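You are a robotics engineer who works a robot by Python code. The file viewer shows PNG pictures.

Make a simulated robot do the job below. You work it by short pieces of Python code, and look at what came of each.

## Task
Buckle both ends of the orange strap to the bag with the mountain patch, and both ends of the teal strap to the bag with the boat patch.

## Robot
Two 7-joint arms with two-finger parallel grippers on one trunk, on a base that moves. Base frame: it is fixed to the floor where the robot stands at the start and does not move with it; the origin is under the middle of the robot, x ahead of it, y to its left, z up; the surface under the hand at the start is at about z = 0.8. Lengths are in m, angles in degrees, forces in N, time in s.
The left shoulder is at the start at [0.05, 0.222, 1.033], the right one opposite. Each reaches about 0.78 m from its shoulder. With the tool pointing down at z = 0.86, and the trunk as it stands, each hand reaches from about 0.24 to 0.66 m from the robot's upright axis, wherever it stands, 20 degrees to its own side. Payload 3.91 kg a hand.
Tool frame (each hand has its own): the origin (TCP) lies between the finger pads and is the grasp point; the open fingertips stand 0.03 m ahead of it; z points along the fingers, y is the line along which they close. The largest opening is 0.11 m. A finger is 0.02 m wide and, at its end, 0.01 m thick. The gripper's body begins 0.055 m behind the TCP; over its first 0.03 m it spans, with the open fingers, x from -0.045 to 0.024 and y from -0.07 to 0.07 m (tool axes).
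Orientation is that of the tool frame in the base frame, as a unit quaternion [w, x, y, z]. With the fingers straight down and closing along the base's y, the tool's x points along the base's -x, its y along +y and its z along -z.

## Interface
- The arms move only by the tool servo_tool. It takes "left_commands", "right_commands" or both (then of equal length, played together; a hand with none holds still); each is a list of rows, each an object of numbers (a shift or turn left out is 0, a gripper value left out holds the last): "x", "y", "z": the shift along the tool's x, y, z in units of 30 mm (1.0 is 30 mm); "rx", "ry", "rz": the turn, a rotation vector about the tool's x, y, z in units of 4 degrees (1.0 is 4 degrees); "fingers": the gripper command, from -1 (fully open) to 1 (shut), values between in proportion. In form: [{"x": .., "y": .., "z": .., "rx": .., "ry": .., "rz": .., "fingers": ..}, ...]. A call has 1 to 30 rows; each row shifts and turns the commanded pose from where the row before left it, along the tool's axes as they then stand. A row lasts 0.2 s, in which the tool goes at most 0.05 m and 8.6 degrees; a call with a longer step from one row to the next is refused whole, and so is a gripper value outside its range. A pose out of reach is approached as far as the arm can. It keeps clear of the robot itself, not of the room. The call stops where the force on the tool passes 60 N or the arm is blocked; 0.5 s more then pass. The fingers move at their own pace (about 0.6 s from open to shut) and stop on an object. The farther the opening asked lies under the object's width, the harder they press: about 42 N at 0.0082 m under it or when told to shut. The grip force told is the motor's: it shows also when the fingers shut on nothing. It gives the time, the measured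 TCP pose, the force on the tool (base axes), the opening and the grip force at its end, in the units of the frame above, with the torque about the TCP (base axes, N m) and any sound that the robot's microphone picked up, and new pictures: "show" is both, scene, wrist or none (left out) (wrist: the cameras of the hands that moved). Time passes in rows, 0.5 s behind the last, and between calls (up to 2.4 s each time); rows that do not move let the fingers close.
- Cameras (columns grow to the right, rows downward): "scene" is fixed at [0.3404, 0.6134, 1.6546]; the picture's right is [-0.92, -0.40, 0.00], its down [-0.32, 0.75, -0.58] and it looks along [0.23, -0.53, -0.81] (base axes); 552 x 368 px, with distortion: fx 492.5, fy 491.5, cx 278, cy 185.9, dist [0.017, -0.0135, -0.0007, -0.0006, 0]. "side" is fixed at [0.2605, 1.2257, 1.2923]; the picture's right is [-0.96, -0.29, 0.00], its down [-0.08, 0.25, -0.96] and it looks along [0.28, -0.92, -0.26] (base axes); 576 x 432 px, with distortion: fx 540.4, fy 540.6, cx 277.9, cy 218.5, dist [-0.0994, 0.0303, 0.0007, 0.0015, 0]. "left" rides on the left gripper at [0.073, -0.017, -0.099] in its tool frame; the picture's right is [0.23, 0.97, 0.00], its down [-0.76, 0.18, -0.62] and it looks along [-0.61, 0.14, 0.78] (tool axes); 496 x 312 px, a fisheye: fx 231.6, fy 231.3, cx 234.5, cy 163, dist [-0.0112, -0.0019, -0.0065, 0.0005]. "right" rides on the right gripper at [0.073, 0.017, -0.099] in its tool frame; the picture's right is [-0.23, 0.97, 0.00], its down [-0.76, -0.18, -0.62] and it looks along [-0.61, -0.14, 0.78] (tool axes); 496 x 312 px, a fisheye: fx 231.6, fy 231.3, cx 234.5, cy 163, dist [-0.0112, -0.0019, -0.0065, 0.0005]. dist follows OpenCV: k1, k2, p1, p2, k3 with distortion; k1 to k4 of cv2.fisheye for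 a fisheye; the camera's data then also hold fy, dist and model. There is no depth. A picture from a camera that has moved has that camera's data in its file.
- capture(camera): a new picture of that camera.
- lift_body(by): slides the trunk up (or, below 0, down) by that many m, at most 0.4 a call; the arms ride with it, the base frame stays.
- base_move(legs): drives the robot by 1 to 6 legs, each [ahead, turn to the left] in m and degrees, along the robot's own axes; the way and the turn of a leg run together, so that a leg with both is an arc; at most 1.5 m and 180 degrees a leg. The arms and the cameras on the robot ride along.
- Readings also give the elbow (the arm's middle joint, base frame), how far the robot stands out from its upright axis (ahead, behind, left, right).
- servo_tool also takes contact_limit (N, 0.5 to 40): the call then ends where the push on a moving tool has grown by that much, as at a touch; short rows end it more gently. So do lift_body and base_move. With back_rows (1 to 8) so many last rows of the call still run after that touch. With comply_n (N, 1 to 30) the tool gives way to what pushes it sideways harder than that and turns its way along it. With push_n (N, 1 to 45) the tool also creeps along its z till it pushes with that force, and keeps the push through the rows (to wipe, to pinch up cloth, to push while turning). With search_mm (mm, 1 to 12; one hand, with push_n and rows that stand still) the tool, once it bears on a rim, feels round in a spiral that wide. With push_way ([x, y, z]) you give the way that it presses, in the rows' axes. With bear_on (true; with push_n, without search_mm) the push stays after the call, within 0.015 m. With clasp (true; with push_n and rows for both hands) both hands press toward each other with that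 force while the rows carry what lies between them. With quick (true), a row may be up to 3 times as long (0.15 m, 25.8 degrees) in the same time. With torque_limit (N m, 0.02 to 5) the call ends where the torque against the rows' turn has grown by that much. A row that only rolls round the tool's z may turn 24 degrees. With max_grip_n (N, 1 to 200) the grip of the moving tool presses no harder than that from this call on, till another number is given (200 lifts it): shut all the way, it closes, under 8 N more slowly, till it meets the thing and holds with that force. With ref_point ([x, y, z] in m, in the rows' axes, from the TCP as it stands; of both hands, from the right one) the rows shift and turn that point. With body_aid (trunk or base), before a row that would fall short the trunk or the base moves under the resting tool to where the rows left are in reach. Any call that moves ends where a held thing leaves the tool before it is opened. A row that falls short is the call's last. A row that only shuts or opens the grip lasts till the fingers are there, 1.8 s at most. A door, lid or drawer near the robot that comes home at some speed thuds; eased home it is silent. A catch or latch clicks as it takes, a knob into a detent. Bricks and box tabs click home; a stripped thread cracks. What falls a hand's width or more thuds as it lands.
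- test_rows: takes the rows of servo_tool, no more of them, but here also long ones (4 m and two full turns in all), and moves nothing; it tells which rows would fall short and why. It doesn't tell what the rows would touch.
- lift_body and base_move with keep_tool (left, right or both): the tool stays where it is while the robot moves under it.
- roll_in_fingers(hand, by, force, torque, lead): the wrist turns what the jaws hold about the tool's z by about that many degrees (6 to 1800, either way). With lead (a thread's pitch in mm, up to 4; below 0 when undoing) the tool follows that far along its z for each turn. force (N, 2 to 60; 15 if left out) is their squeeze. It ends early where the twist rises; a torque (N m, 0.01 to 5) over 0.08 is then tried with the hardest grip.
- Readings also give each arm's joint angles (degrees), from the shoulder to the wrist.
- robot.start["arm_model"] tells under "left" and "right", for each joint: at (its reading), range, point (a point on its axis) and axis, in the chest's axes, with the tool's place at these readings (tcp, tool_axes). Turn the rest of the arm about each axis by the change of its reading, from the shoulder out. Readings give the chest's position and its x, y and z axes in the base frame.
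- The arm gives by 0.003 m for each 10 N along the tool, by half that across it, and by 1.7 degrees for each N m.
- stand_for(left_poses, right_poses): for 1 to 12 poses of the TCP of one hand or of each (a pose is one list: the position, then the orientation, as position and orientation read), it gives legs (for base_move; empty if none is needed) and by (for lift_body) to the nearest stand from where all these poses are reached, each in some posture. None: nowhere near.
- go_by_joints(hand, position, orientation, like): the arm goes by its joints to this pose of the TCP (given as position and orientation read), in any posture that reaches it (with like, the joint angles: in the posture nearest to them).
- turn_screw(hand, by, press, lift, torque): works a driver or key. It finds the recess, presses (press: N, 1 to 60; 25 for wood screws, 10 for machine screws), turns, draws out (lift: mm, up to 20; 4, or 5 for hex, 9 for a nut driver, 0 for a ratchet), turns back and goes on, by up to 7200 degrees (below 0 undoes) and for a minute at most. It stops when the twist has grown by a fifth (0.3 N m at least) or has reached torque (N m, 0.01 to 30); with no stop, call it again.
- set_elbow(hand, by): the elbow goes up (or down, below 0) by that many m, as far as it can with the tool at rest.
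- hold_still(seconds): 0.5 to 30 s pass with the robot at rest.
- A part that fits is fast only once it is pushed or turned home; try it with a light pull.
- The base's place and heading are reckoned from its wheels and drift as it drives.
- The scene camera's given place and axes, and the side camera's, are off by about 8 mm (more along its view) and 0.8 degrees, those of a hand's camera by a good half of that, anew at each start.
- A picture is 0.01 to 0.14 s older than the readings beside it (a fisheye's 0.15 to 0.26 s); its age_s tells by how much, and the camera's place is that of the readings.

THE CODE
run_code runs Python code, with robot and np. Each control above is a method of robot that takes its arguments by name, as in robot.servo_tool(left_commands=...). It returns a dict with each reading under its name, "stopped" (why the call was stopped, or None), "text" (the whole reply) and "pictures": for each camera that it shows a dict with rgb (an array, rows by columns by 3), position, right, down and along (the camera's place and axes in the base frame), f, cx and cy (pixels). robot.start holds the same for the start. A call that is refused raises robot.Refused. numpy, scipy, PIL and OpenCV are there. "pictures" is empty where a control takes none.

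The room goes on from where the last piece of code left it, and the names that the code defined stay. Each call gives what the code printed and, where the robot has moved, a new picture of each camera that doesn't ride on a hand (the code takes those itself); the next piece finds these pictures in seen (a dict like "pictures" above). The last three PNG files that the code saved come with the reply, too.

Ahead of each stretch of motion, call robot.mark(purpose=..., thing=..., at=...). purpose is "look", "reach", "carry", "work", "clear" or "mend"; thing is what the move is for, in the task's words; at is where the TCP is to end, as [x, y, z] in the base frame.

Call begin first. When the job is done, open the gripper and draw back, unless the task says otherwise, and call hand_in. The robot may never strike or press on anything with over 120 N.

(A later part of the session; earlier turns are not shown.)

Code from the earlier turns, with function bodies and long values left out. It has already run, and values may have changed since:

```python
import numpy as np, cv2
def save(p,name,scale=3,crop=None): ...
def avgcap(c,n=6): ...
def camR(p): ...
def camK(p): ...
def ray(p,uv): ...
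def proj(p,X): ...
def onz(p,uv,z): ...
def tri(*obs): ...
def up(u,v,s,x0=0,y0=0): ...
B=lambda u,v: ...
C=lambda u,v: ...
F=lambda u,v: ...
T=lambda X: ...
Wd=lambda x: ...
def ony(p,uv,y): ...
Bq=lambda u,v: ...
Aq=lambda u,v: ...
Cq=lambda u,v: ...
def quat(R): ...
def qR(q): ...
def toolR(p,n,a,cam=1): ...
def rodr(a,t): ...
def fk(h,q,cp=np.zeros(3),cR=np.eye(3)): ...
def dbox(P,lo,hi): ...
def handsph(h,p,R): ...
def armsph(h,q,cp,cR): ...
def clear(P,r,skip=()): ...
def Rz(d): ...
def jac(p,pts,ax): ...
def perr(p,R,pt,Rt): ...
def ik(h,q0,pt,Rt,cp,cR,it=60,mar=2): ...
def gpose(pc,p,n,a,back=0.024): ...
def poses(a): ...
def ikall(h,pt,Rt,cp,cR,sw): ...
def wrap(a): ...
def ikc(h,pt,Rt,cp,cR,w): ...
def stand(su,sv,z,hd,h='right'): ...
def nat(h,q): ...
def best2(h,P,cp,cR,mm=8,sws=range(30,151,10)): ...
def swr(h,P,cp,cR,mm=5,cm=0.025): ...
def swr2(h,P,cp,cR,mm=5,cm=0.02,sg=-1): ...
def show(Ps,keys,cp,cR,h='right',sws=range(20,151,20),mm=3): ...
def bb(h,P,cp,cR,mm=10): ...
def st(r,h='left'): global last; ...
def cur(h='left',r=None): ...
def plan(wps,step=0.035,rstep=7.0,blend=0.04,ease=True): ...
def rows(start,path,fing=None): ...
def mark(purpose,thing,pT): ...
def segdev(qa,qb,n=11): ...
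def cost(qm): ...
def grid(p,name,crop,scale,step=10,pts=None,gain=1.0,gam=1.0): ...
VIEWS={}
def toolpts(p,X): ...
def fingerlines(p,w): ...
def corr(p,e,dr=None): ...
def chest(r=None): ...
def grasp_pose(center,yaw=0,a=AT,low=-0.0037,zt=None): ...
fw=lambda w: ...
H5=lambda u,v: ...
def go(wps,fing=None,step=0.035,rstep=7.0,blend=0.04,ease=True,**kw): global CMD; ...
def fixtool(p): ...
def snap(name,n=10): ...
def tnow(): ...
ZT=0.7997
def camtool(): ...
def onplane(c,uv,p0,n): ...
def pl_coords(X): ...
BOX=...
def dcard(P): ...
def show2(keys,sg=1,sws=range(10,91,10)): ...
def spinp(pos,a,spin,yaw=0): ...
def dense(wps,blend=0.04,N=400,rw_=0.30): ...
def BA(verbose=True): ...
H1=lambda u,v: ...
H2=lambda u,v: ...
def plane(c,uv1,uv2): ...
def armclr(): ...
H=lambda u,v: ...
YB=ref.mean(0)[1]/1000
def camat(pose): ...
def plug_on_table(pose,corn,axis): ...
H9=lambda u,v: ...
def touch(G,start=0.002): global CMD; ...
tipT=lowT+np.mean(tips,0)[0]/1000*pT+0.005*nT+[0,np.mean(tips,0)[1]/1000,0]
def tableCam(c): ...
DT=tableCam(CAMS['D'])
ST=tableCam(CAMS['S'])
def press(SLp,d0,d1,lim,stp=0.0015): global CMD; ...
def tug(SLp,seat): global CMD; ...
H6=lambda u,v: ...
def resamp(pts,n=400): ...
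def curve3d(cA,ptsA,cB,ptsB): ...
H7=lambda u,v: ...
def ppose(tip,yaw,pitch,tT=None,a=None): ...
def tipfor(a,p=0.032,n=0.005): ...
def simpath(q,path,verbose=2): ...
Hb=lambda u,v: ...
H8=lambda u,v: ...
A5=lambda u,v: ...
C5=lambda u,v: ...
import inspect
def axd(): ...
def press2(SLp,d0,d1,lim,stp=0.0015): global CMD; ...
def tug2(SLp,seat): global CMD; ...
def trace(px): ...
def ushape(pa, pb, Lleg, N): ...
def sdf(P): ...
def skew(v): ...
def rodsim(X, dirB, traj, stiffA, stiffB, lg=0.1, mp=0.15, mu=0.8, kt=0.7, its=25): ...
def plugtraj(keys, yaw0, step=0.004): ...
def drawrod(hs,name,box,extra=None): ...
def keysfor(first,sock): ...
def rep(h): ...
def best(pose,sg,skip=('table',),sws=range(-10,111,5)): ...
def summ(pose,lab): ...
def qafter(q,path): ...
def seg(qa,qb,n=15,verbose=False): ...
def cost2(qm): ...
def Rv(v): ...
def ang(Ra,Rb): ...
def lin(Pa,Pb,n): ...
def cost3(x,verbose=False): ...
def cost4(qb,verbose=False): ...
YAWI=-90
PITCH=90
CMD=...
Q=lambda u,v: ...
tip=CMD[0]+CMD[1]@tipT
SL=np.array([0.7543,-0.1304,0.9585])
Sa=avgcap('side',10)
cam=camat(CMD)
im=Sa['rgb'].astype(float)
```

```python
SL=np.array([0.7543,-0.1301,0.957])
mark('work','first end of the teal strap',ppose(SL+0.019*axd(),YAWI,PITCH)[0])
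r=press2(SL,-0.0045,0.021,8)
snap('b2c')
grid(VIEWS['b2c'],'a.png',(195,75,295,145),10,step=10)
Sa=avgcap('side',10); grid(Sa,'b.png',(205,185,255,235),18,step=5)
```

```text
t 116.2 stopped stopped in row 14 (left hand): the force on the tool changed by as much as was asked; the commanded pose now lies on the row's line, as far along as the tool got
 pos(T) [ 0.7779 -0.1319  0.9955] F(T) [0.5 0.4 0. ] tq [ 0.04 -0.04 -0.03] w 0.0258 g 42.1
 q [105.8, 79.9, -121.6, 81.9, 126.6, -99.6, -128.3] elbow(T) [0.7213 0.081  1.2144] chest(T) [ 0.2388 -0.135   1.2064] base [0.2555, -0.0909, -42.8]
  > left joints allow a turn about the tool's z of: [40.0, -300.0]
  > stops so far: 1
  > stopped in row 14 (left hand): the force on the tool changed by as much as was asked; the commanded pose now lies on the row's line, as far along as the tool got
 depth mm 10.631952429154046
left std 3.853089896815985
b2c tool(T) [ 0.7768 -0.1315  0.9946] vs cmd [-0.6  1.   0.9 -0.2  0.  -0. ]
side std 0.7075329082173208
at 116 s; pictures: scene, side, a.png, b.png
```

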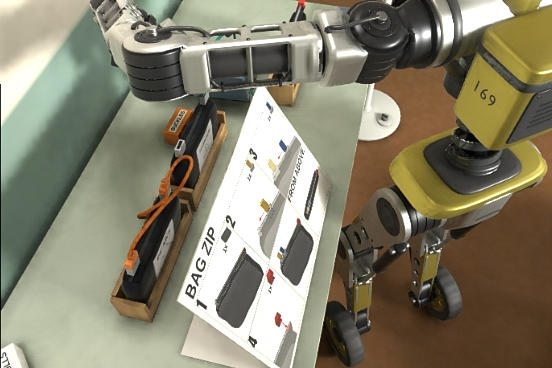

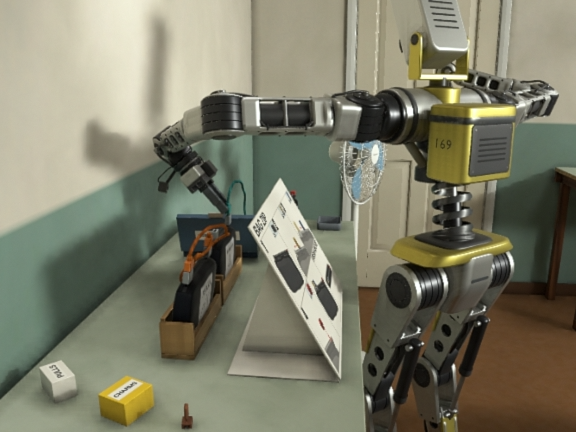

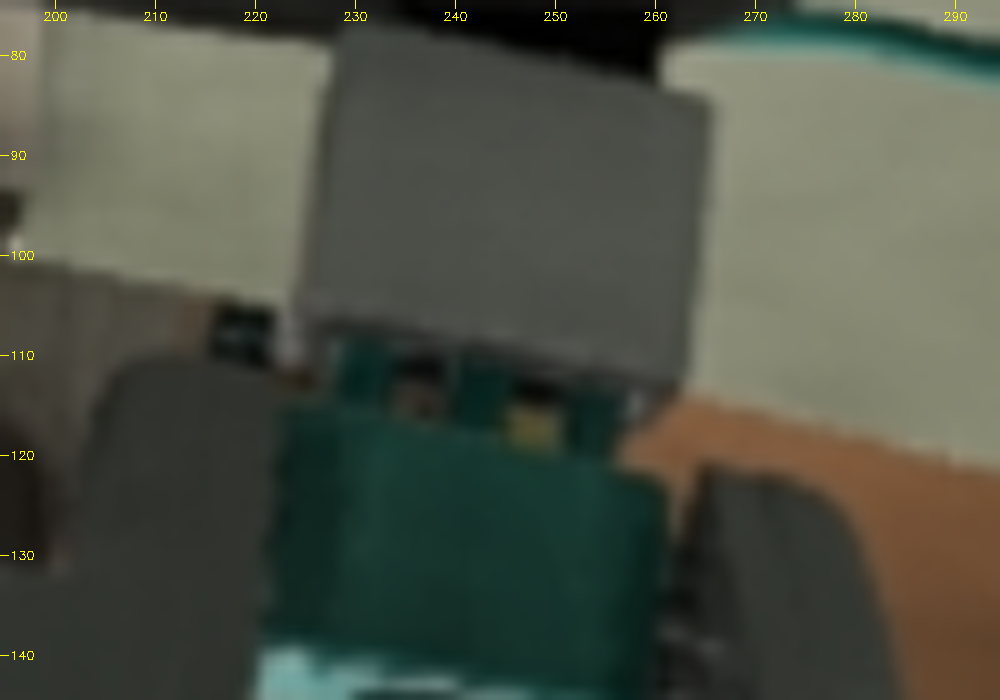

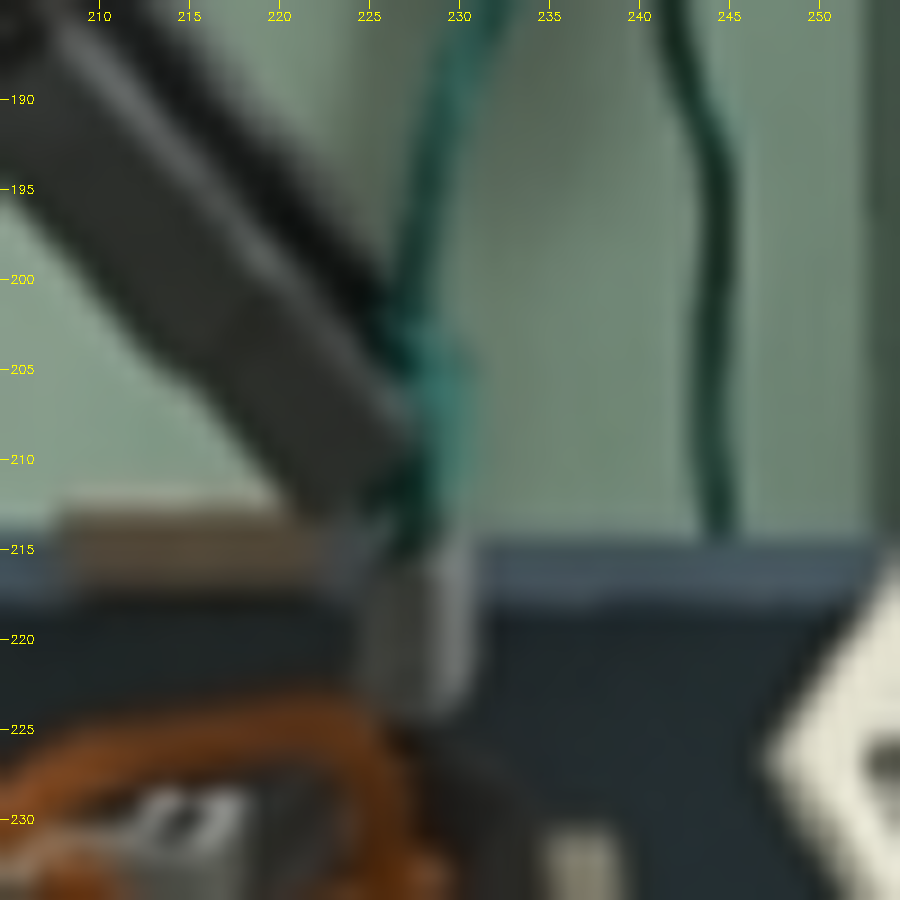

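```python
d0=(CMD[0]-ppose(SL,YAWI,PITCH)[0])@axd(); print(d0)
r=press2(SL,d0,d0+0.0133,25)
snap('b2d')
grid(VIEWS['b2d'],'a.png',(195,75,295,145),10,step=10)
```

```text
0.010631952429154046
t 118.4 stopped None
 pos(T) [ 0.7771 -0.1316  0.9881] F(T) [-0.4  0.3 14.4] tq [0.01 0.24 0.04] w 0.0258 g 42.4
 q [104.3, 79.4, -121.6, 80.9, 127.4, -98.8, -129.7] elbow(T) [0.7198 0.077  1.2147] chest(T) [ 0.2364 -0.1365  1.2066] base [0.2555, -0.0909, -42.8]
  > left joints allow a turn about the tool's z of: [40.0, -300.0]
  > heard: snap
  > stops so far: 1
 depth mm 18.031952429154117
left std 4.39215776835556
b2d tool(T) [ 0.7757 -0.1321  0.9894] vs cmd [ 0.5  1.6 -7.2  0.2 -0.4 -0. ]
at 118 s; pictures: scene, side, a.png
```

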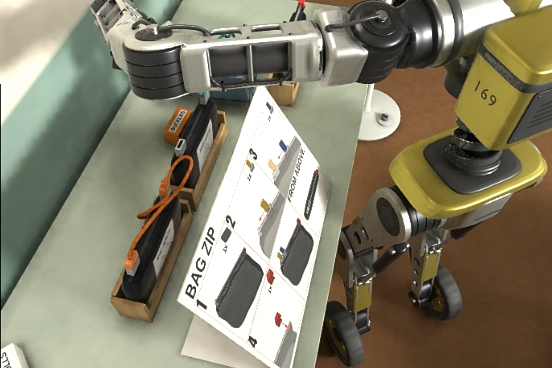

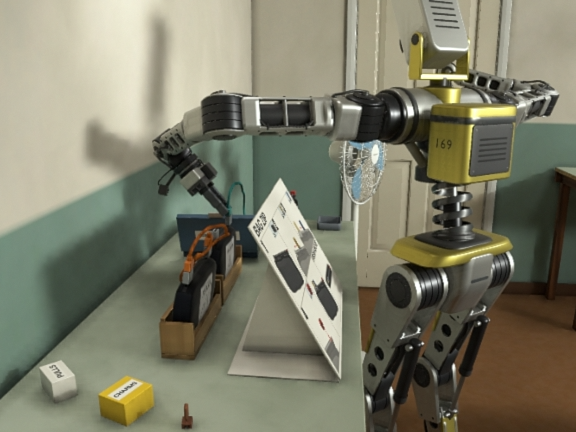

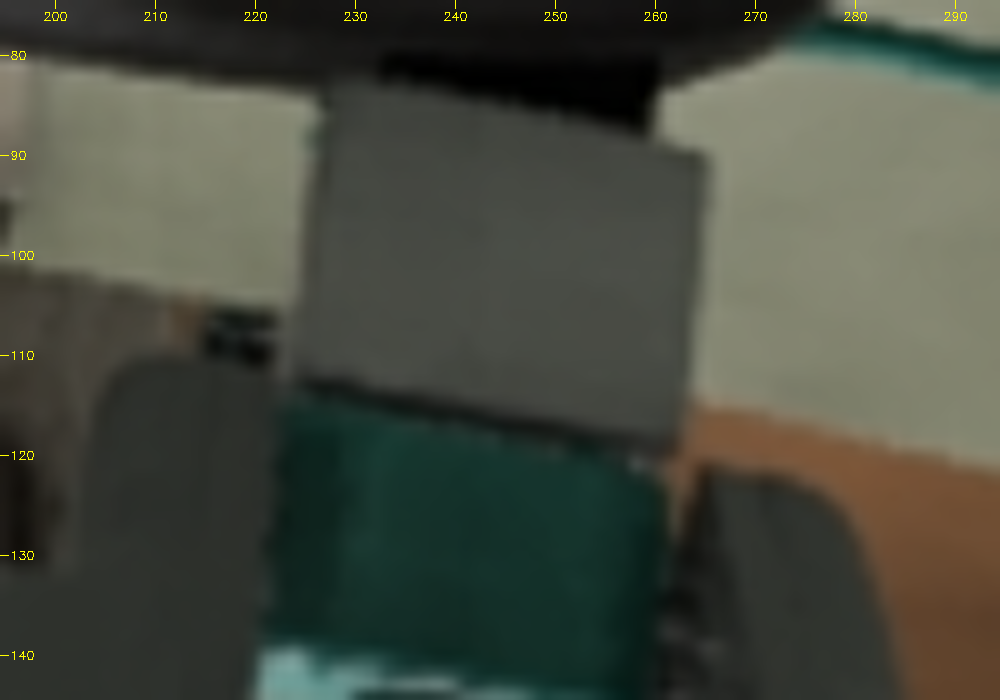

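```python
r=tug2(SL,0.0176)
snap('b2e')
grid(VIEWS['b2e'],'a.png',(195,75,295,145),10,step=10)
save(VIEWS['b2e'],'b.png',scale=2)
```

```text
t 119.7 stopped None
 pos(T) [ 0.7768 -0.1304  0.9913] F(T) [ 0.5  0.5 -1.2] tq [ 0.02 -0.13 -0.03] w 0.0258 g 42.7
 q [104.9, 80.1, -121.0, 82.2, 126.3, -99.1, -128.4] elbow(T) [0.7142 0.0799 1.2132] chest(T) [ 0.2375 -0.1355  1.2071] base [0.2555, -0.0909, -42.8]
  > left joints allow a turn about the tool's z of: [40.0, -300.0]
  > stops so far: 1
 depth mm 14.83195242915414
left std 3.48273148497391
b2e tool(T) [ 0.7763 -0.1313  0.9921] vs cmd [-0.   0.8 -0.6 -0.1  0.2  0. ]
at 120 s; pictures: scene, side, a.png, b.png
```

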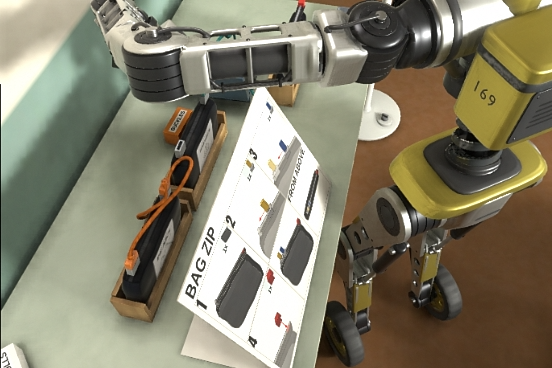

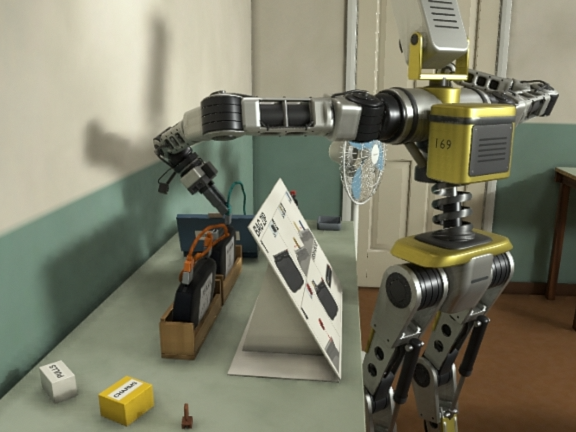

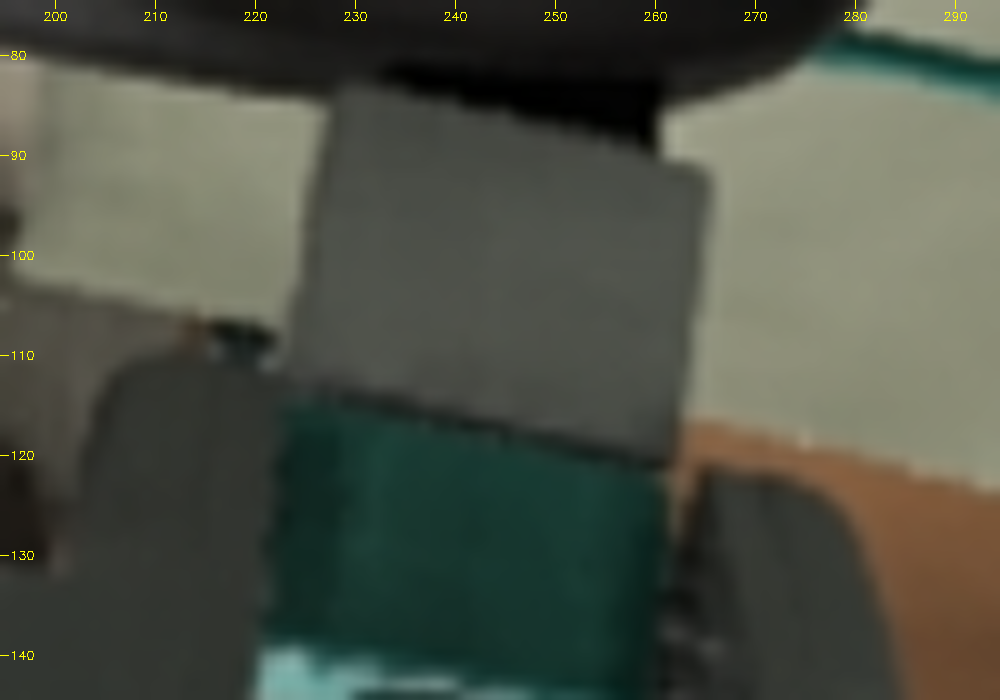

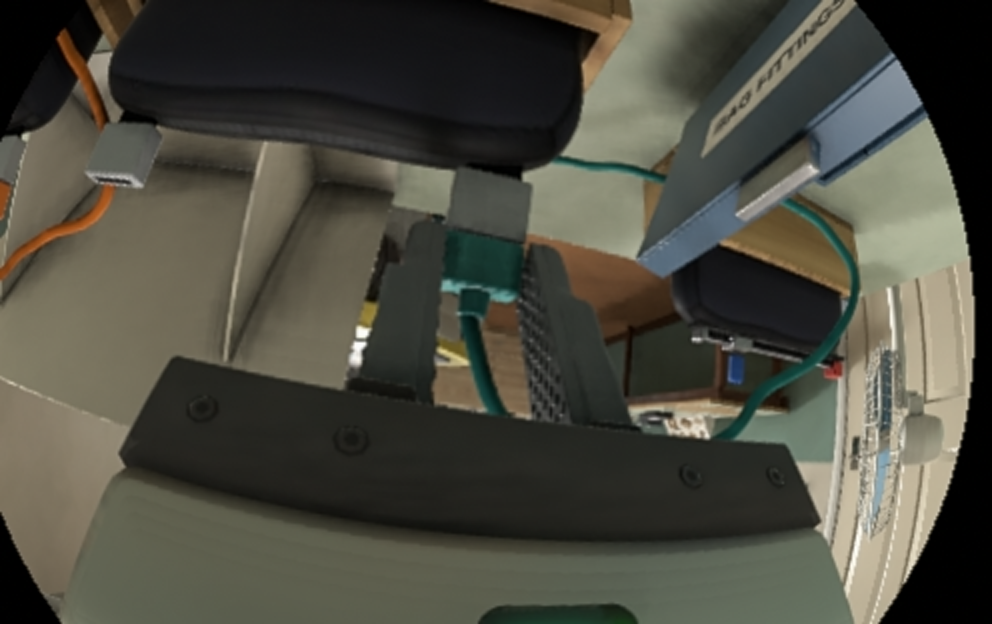

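```python
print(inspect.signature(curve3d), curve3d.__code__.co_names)
Sa=avgcap('side',10); Da=avgcap('scene',10)
grid(Sa,'a.png',(190,160,310,270),8,step=10)
grid(Da,'b.png',(160,0,360,150),5,step=10)
grid(VIEWS['b2a'],'c.png',(210,40,450,240),4,step=20)
```

```text
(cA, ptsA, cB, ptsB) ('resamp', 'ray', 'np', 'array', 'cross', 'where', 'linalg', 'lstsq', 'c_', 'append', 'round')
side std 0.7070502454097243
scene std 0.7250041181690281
at 120 s; pictures: a.png, b.png, c.png
```

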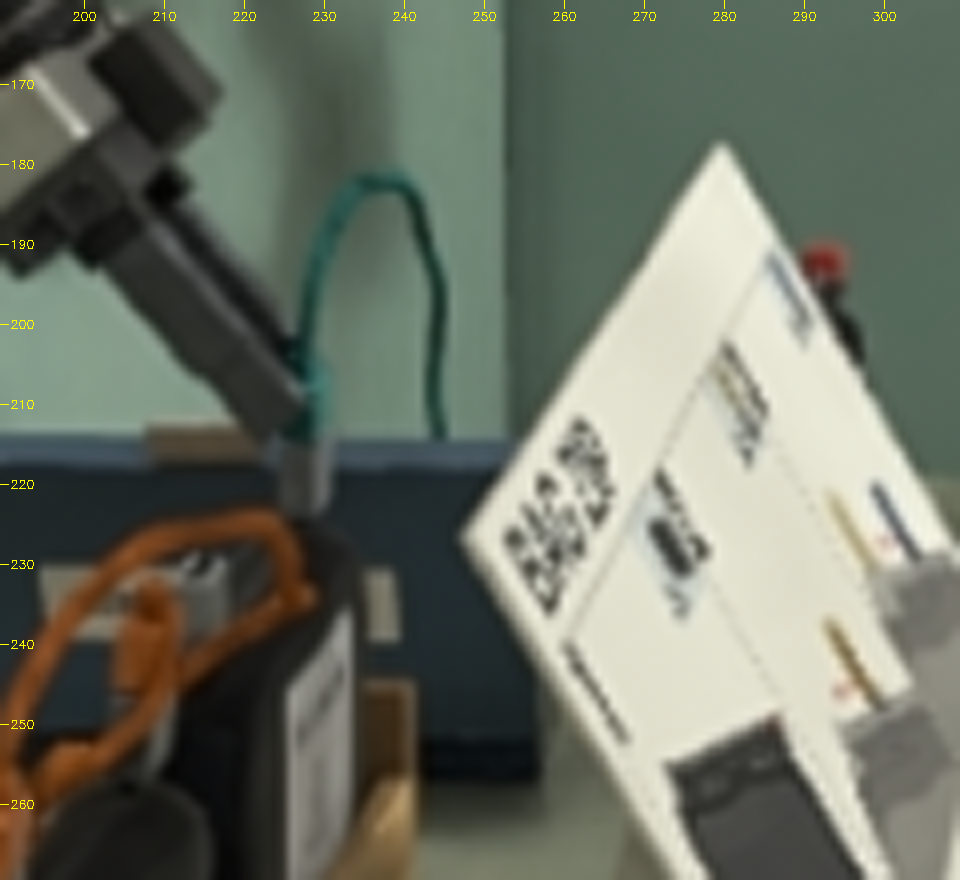

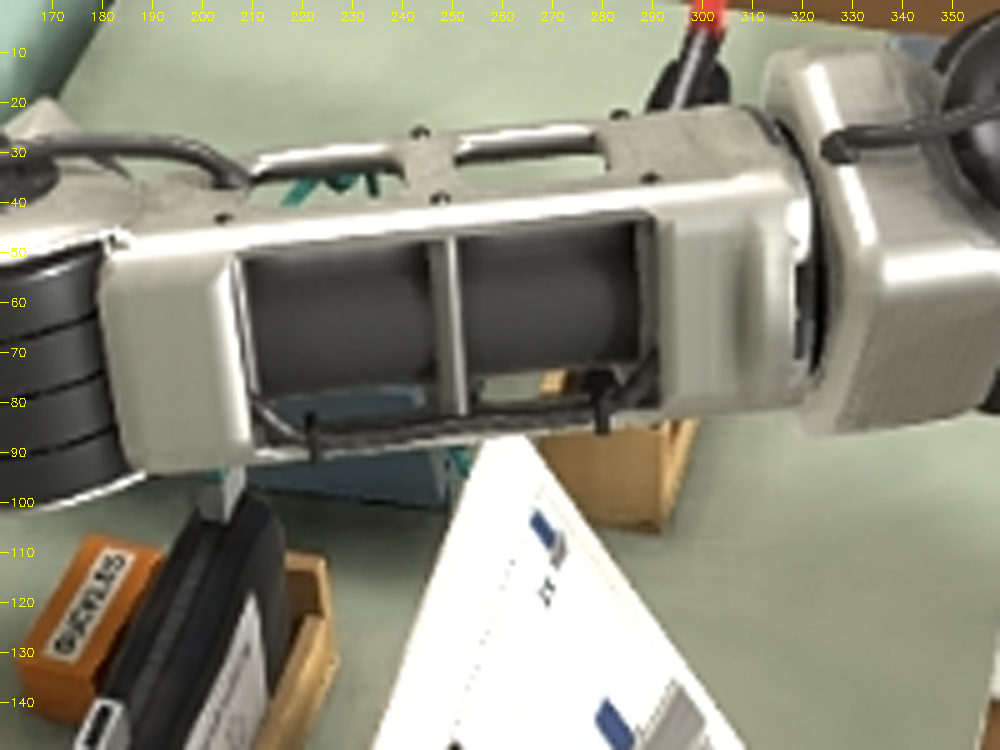

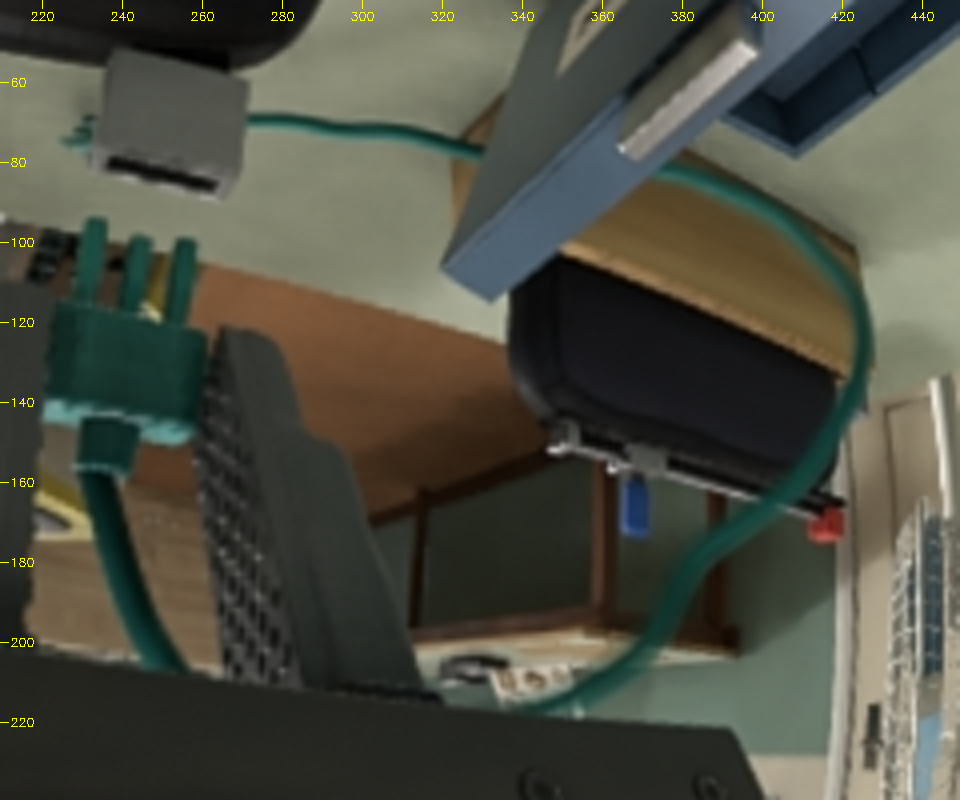

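```python
cp,cR=chest(); qnow=np.array(last['left_joint angles'])
def polyl(P,n=60):
    P=np.array(P,float); s=np.r_[0,np.cumsum(np.linalg.norm(np.diff(P,axis=0),axis=1))]; t=np.linspace(0,s[-1],n)
    return np.array([np.interp(t,s,P[:,k]) for k in range(3)]).T
cA=camat(CMD)
ptsH=[F(*p) if False else up(p[0],p[1],2) for p in [(722,435),(745,410),(770,385),(810,362),(838,330),(853,290),(850,255),(830,225),(790,203)]]
ptsS=[up(u,v,8,190,160) for u,v in [(305,350),(312,290),(330,225),(355,190),(385,178),(410,195),(428,240),(440,290),(436,360),(437,435)]]
try: c3=curve3d(cA,ptsH,DT,ptsS); print(c3)
except Exception as e: print('err',e)
BOX['B2']=([0.748,-0.146,0.92],[0.763,-0.115,1.0])
Pseat=ppose(SL+0.0165*axd(),YAWI,PITCH)
R1=(Pseat[0]-Pseat[1][:,2]*0.04,Pseat[1])
R2=ppose([0.765,-0.135,1.06],-84,72)
def hov(p,yaw,a): return (np.array(p),grasp_pose(np.array([0,0,0.8]),yaw,a,-0.004)[1])
R3=hov([0.68,-0.18,1.10],-55,8)
H2=hov([0.565,-0.205,0.99],0,22)
CORD=polyl([[0.755,-0.13,1.0],[0.752,-0.15,1.035],[0.745,-0.2,1.048],[0.75,-0.28,1.02],[0.77,-0.36,0.96],[0.76,-0.34,0.9],[0.69,-0.26,0.86],[0.62,-0.21,0.82],[0.56,-0.16,0.805]])
path=plan([Pseat,R1,R2,R3,H2],step=0.03,rstep=7); print(len(path))
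out=simpath(qnow,path,2)
```

```text
[[array([ 0.758, -0.229,  1.014]), array([ 0.747, -0.238,  1.014])], [array([ 0.766, -0.233,  1.005]), array([ 0.743, -0.254,  1.002])], [array([ 0.771, -0.24 ,  0.995]), array([ 0.743, -0.27 ,  0.989])], [array([ 0.777, -0.258,  0.985]), array([ 0.746, -0.297,  0.976])], [array([ 0.783, -0.271,  0.971]), array([ 0.748, -0.322,  0.956])], [array([ 0.787, -0.28 ,  0.954]), array([ 0.753, -0.335,  0.932])], [array([ 0.753, -0.336,  0.911])], [], []]
20
0 [ 0.785 -0.131  1.001] [ 105.   79. -121.   80.  127. -101. -129.] err 0.0000 hand 0.069 B2 arm 0.062 wall cord 0.055 elb [0.719 0.076 1.217]
2 [ 0.79  -0.132  1.055] [ 114.   83. -116.   85.  121. -106. -120.] err 0.0000 hand 0.071 wall arm 0.072 wall cord 0.092 elb [0.71  0.094 1.222]
4 [ 0.768 -0.137  1.104] [ 123.   88. -111.   99.  115. -109. -103.] err 0.0000 hand 0.107 wall arm 0.098 card cord 0.118 elb [0.699 0.115 1.218]
6 [ 0.74  -0.15   1.109] [ 125.   89. -109.  112.  109. -106.  -84.] err 0.0000 hand 0.153 card arm 0.097 card cord 0.115 elb [0.696 0.12  1.216]
8 [ 0.711 -0.165  1.105] [ 126.   87. -108.  123.  104. -104.  -64.] err 0.0000 hand 0.127 card arm 0.101 card cord 0.111 elb [0.7   0.112 1.223]
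10 [ 0.681 -0.178  1.097] [ 125.   81. -109.  131.  100. -103.  -42.] err 0.0000 hand 0.113 card arm 0.111 card cord 0.112 elb [0.711 0.088 1.24 ]
12 [ 0.653 -0.186  1.074] [ 122.   74. -112.  135.  100. -101.  -20.] err 0.0000 hand 0.104 card arm 0.118 card cord 0.104 elb [0.722 0.058 1.254]
14 [ 0.626 -0.192  1.048] [ 118.   67. -115.  136.  100.  -98.   -0.] err 0.0000 hand 0.107 card arm 0.121 card cord 0.099 elb [0.731 0.023 1.263]
16 [ 0.599 -0.198  1.022] [ 114.   59. -117.  136.  101.  -94.   19.] err 0.0000 hand 0.093 card arm 0.122 card cord 0.104 elb [ 0.736 -0.016  1.266]
18 [ 0.572 -0.204  0.996] [ 109.   52. -119.  134.  102.  -89.   36.] err 0.0000 hand 0.085 bag3 arm 0.120 card cord 0.117 elb [ 0.738 -0.055  1.261]
19 [ 0.565 -0.205  0.99 ] [ 108.   51. -119.  134.  102.  -88.   41.] err 0.0000 hand 0.079 bag3 arm 0.119 card cord 0.122 elb [ 0.737 -0.064  1.259]
at 120 s; pictures: none, as the robot has not moved
```

```python
mark('clear','first end of the teal strap',R1[0])
p1=[Pseat,Pseat,Pseat]+plan([Pseat,R1,ppose([0.77,-0.132,1.015],-89,84)],step=0.022,rstep=5,blend=0.02)
rw=rows(CMD,p1); rw[1]['fingers']=fw(0.040)
r=robot.servo_tool(left_commands=rw); st(r); CMD=p1[-1]
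snap('b2f'); save(VIEWS['b2f'],'a.png',scale=2)
Sa=avgcap('side',10); grid(Sa,'b.png',(190,160,310,270),8,step=10)
```

```text
t 122.0 stopped None
 pos(T) [ 0.7871 -0.1337  1.067 ] F(T) [ 0.3  0.2 -0.8] tq [-0.01 -0.01 -0.03] w 0.0409 g 0.0
 q [113.2, 82.4, -113.0, 84.9, 122.0, -108.8, -119.6] elbow(T) [0.7117 0.0918 1.2202] chest(T) [ 0.2374 -0.1355  1.2071] base [0.2555, -0.091, -42.8]
  > left joints allow a turn about the tool's z of: [50.0, -290.0]
  > stops so far: 1
left std 4.137001315650666
b2f tool(T) [ 0.7871 -0.1327  1.0672] vs cmd [-0.4  0.6 -1.1 -0.2  0.1  0.2]
side std 0.707150345567065
at 122 s; pictures: scene, side, a.png, b.png
```

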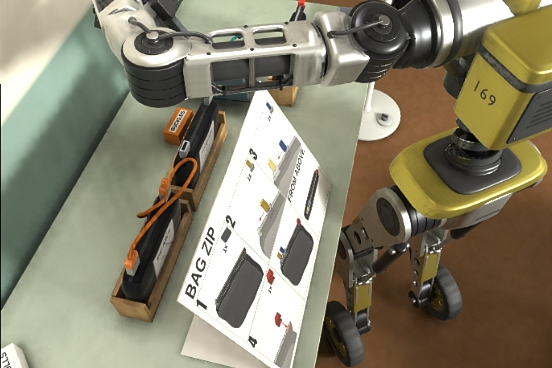

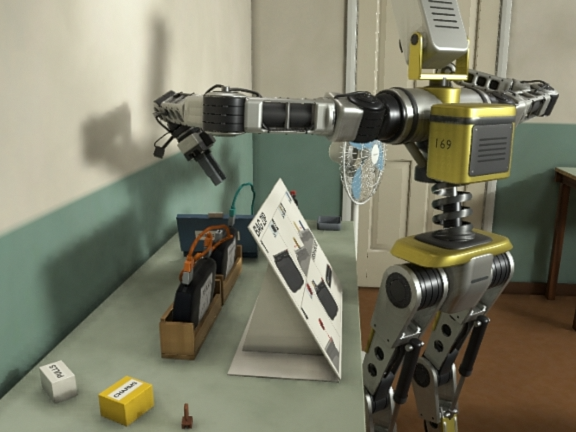

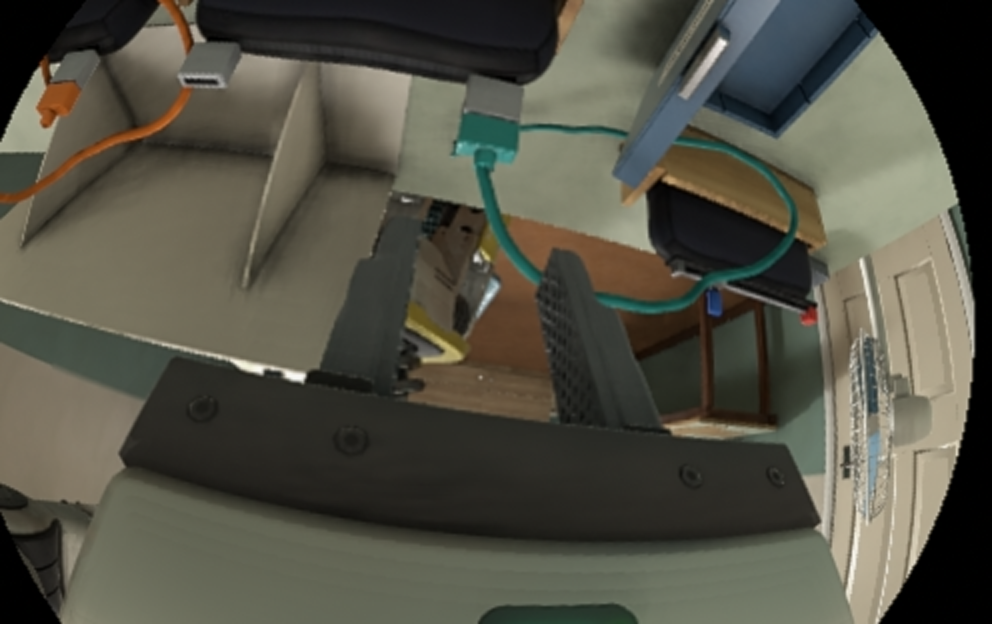

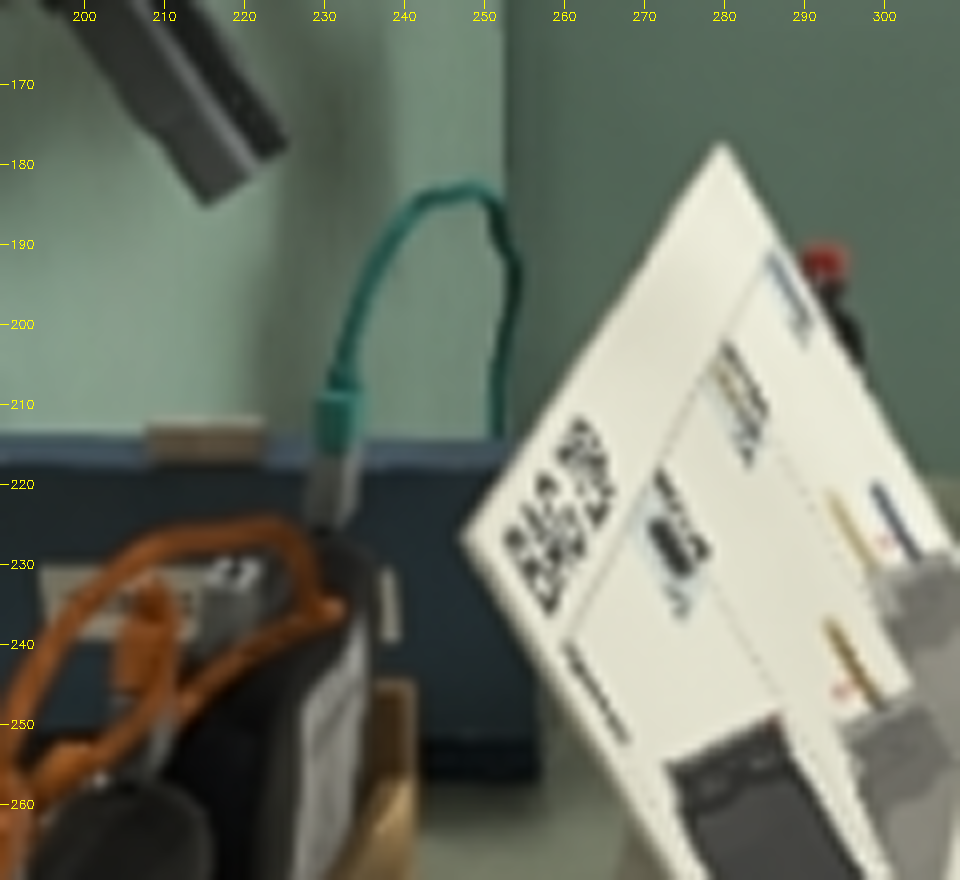

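```python
R2=ppose([0.755,-0.138,1.06],-80,68)
mark('reach','second end of the teal strap',H2[0])
r=go([R2,R3,H2],step=0.03,rstep=7)
armclr()
snap('t3hov'); save(VIEWS['t3hov'],'a.png',scale=2)
```

```text
t 125.8 stopped None
 pos(T) [ 0.5655 -0.2068  0.99  ] F(T) [ 0.2 -0.4  0. ] tq [-0.    0.03  0.  ] w 0.0409 g 0.0
 q [107.1, 50.8, -118.6, 133.4, 102.3, -88.1, 40.7] elbow(T) [ 0.74   -0.0651  1.2574] chest(T) [ 0.2383 -0.1347  1.207 ] base [0.2555, -0.0909, -42.8]
  > left joints allow a turn about the tool's z of: [210.0, -140.0]
  > stops so far: 1
 err mm/deg [-0.5  1.8  0.   0.3  0.1 -0.2]
 clearance arm (np.float64(0.11758592583409544), 'card') hand (np.float64(0.07814148662025773), 'bag3')
left std 2.7185441390132215
t3hov tool(T) [ 0.5635 -0.2047  0.9911] vs cmd [ 1.5 -0.3 -1.1 -0.1  0.  -0.4]
at 126 s; pictures: scene, side, a.png
```

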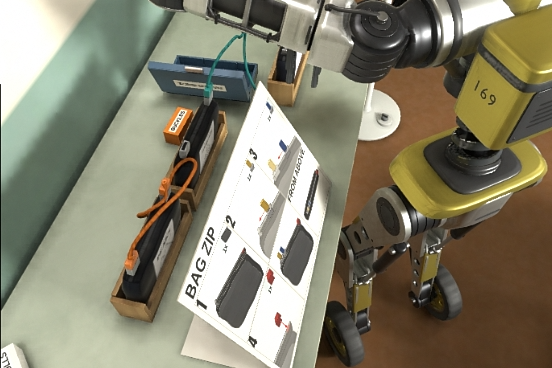

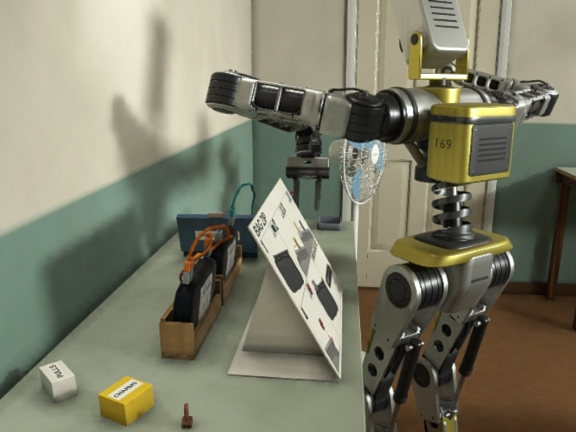

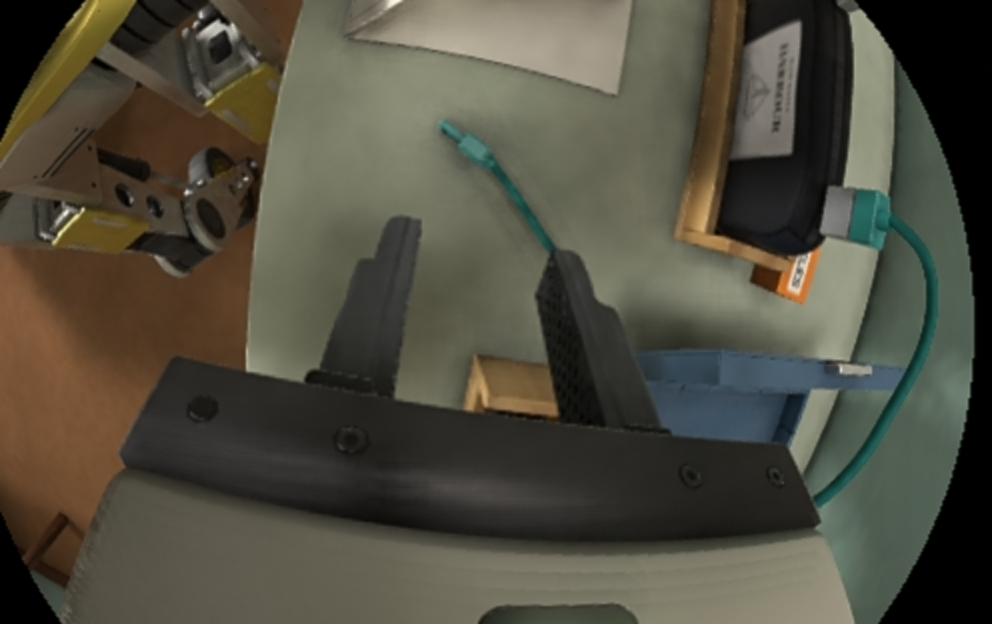

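```python
V=avgcap('left',30); 
grid(V,'a.png',(205,45,285,125),12,step=10)
grid(VIEWS['b2f'],'b.png',(210,45,330,105),8,step=10)
Da=avgcap('scene',10); grid(Da,'c.png',(190,10,310,130),8,step=10)
```

```text
left std 3.7707016730745178
scene std 0.721963443383602
at 126 s; pictures: a.png, b.png, c.png
```

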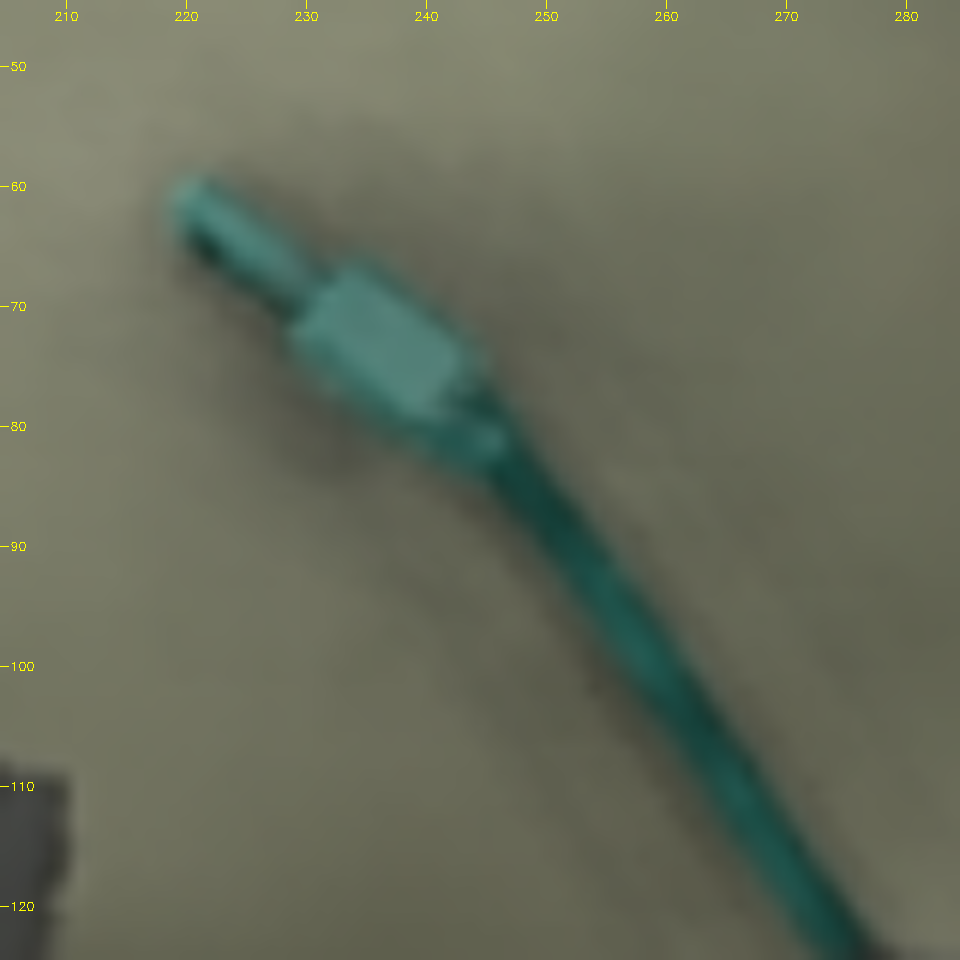

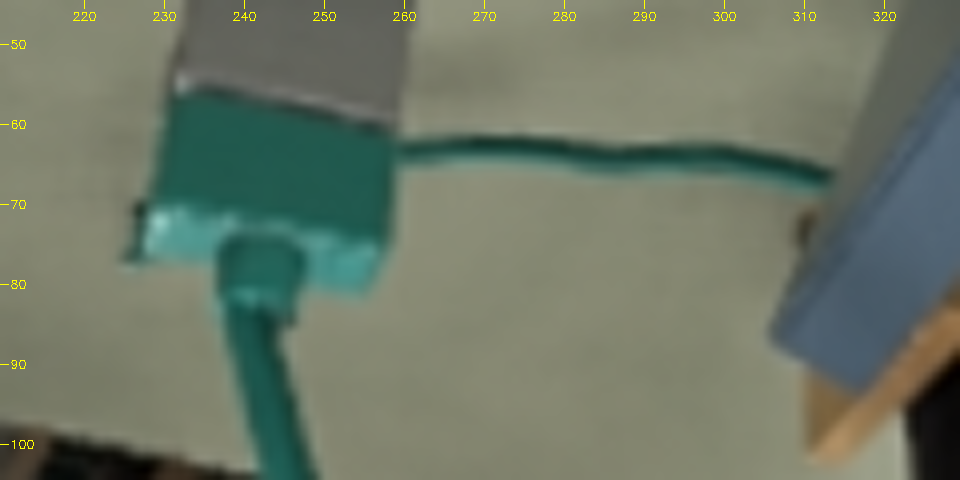

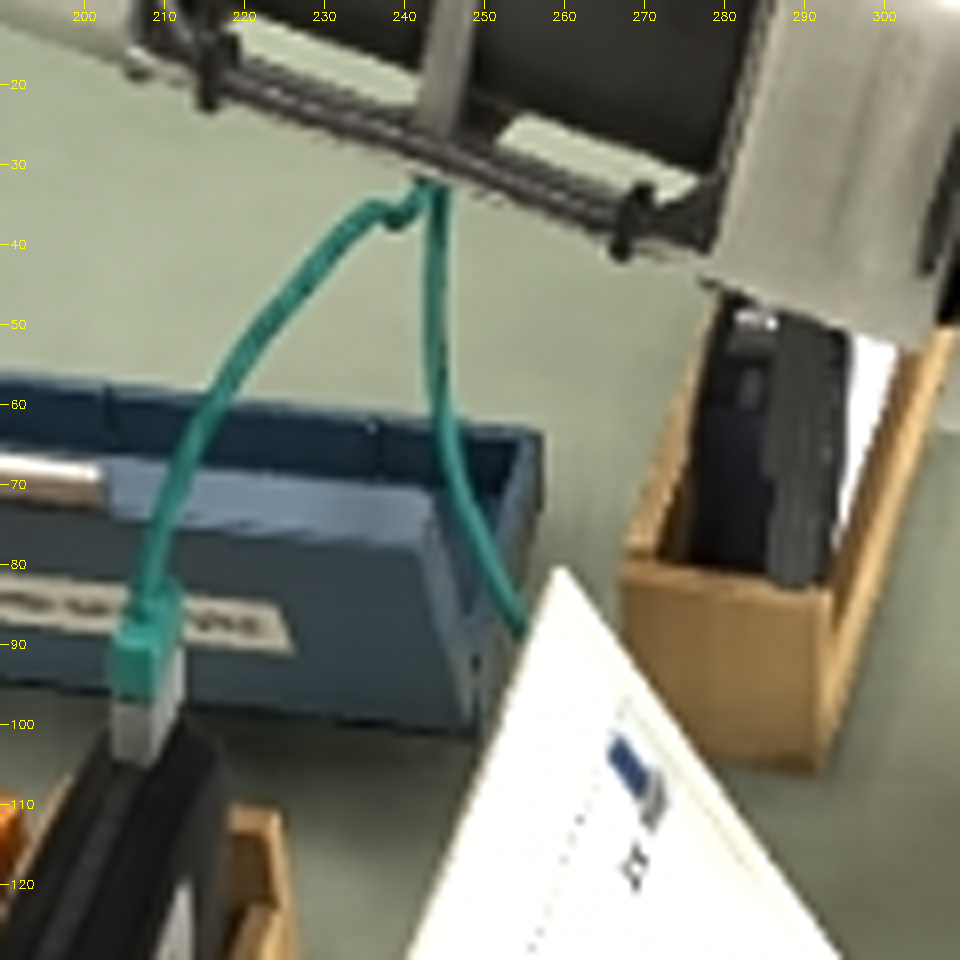

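```python
cam=camat(CMD); Q=lambda u,v: up(u,v,12,205,45)
cs=np.array([onz(cam,Q(*p),ZT+0.026) for p in [(350,258),(475,350),(425,415),(298,322)]])
print(cs, np.linalg.norm(cs[1]-cs[0]),np.linalg.norm(cs[2]-cs[1]))
ce=cs.mean(0)-YB*CMD[1][:,1]; tp=onz(cam,Q(183,185),ZT+0.022); tl_=onz(cam,Q(495,450),ZT+0.013)
yaw_of=lambda d: (np.degrees(np.arctan2(d[1],d[0]))+90)%360-180
print('centre',ce,'tip',tp,'tail',tl_,'yaw',yaw_of(tp-cs.mean(0)),yaw_of(cs[0]-cs[1]+cs[3]-cs[2]),yaw_of(tp-tl_), np.linalg.norm((tp-tl_)[:2]))
print('card foot',onz(cam,up(347,37,2),ZT+0.002),onz(cam,up(617,94,2),ZT+0.002))
for z in (0.005,0.015,0.03): print('cord',onz(cam,Q(850,950),ZT+z))
# cord in 3D from hand (b2f) and scene
c1=camat(p1[-1])
ptsH=[up(u,v,2) for u,v in [(485,170),(492,215),(520,262),(600,298),(650,307),(690,298),(712,278),(755,268),(785,240),(792,205),(770,172),(730,150),(685,141),(620,133),(560,129),(522,127)]]
ptsS=[up(u,v,8,190,10) for u,v in [(150,590),(175,480),(220,390),(290,290),(345,225),(375,208),(400,215),(432,180),(437,250),(440,380),(455,480),(490,560),(525,630)]]
for a in curve3d(c1,ptsH,ST,ptsS): print(a)
```

```text
[[ 0.5592 -0.1359  0.8257]
 [ 0.5734 -0.1424  0.8257]
 [ 0.5699 -0.1501  0.8257]
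 [ 0.5555 -0.1435  0.8257]] 0.015689110198198734 0.008463433217962514
centre [ 0.5648 -0.143   0.8257] tip [ 0.5412 -0.1313  0.8217] tail [ 0.5791 -0.1509  0.8127] yaw 63.45981705557466 65.43795911987908 62.64939481628667 0.04267052744946984
card foot [ 0.467  -0.0804  0.8017] [ 0.6545 -0.0771  0.8017]
cord [ 0.6315 -0.1957  0.8047]
cord [ 0.6286 -0.195   0.8147]
cord [ 0.6243 -0.1941  0.8297]
[array([ 0.742, -0.134,  0.984])]
[array([ 0.737, -0.14 ,  1.003])]
[array([ 0.731, -0.156,  1.019]), array([ 0.672, -0.172,  0.988])]
[array([ 0.723, -0.198,  1.023]), array([ 0.689, -0.214,  1.007])]
[array([ 0.719, -0.228,  1.02 ]), array([ 0.697, -0.242,  1.009])]
[array([ 0.71 , -0.261,  1.005]), array([ 0.705, -0.265,  1.001])]
[array([ 0.723, -0.267,  0.996]), array([ 0.719, -0.271,  0.993]), array([ 0.717, -0.273,  0.992]), array([ 0.709, -0.28 ,  0.987])]
[]
[array([ 0.729, -0.334,  0.953]), array([ 0.728, -0.336,  0.952])]
[array([ 0.751, -0.32 ,  0.944]), array([ 0.732, -0.348,  0.922])]
[array([ 0.762, -0.291,  0.938]), array([ 0.729, -0.335,  0.897])]
[array([ 0.765, -0.256,  0.941]), array([ 0.719, -0.307,  0.883])]
[array([ 0.763, -0.226,  0.947]), array([ 0.702, -0.278,  0.875])]
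[array([ 0.759, -0.191,  0.954])]
[array([ 0.754, -0.163,  0.959])]
[]
at 126 s; pictures: none, as the robot has not moved
```

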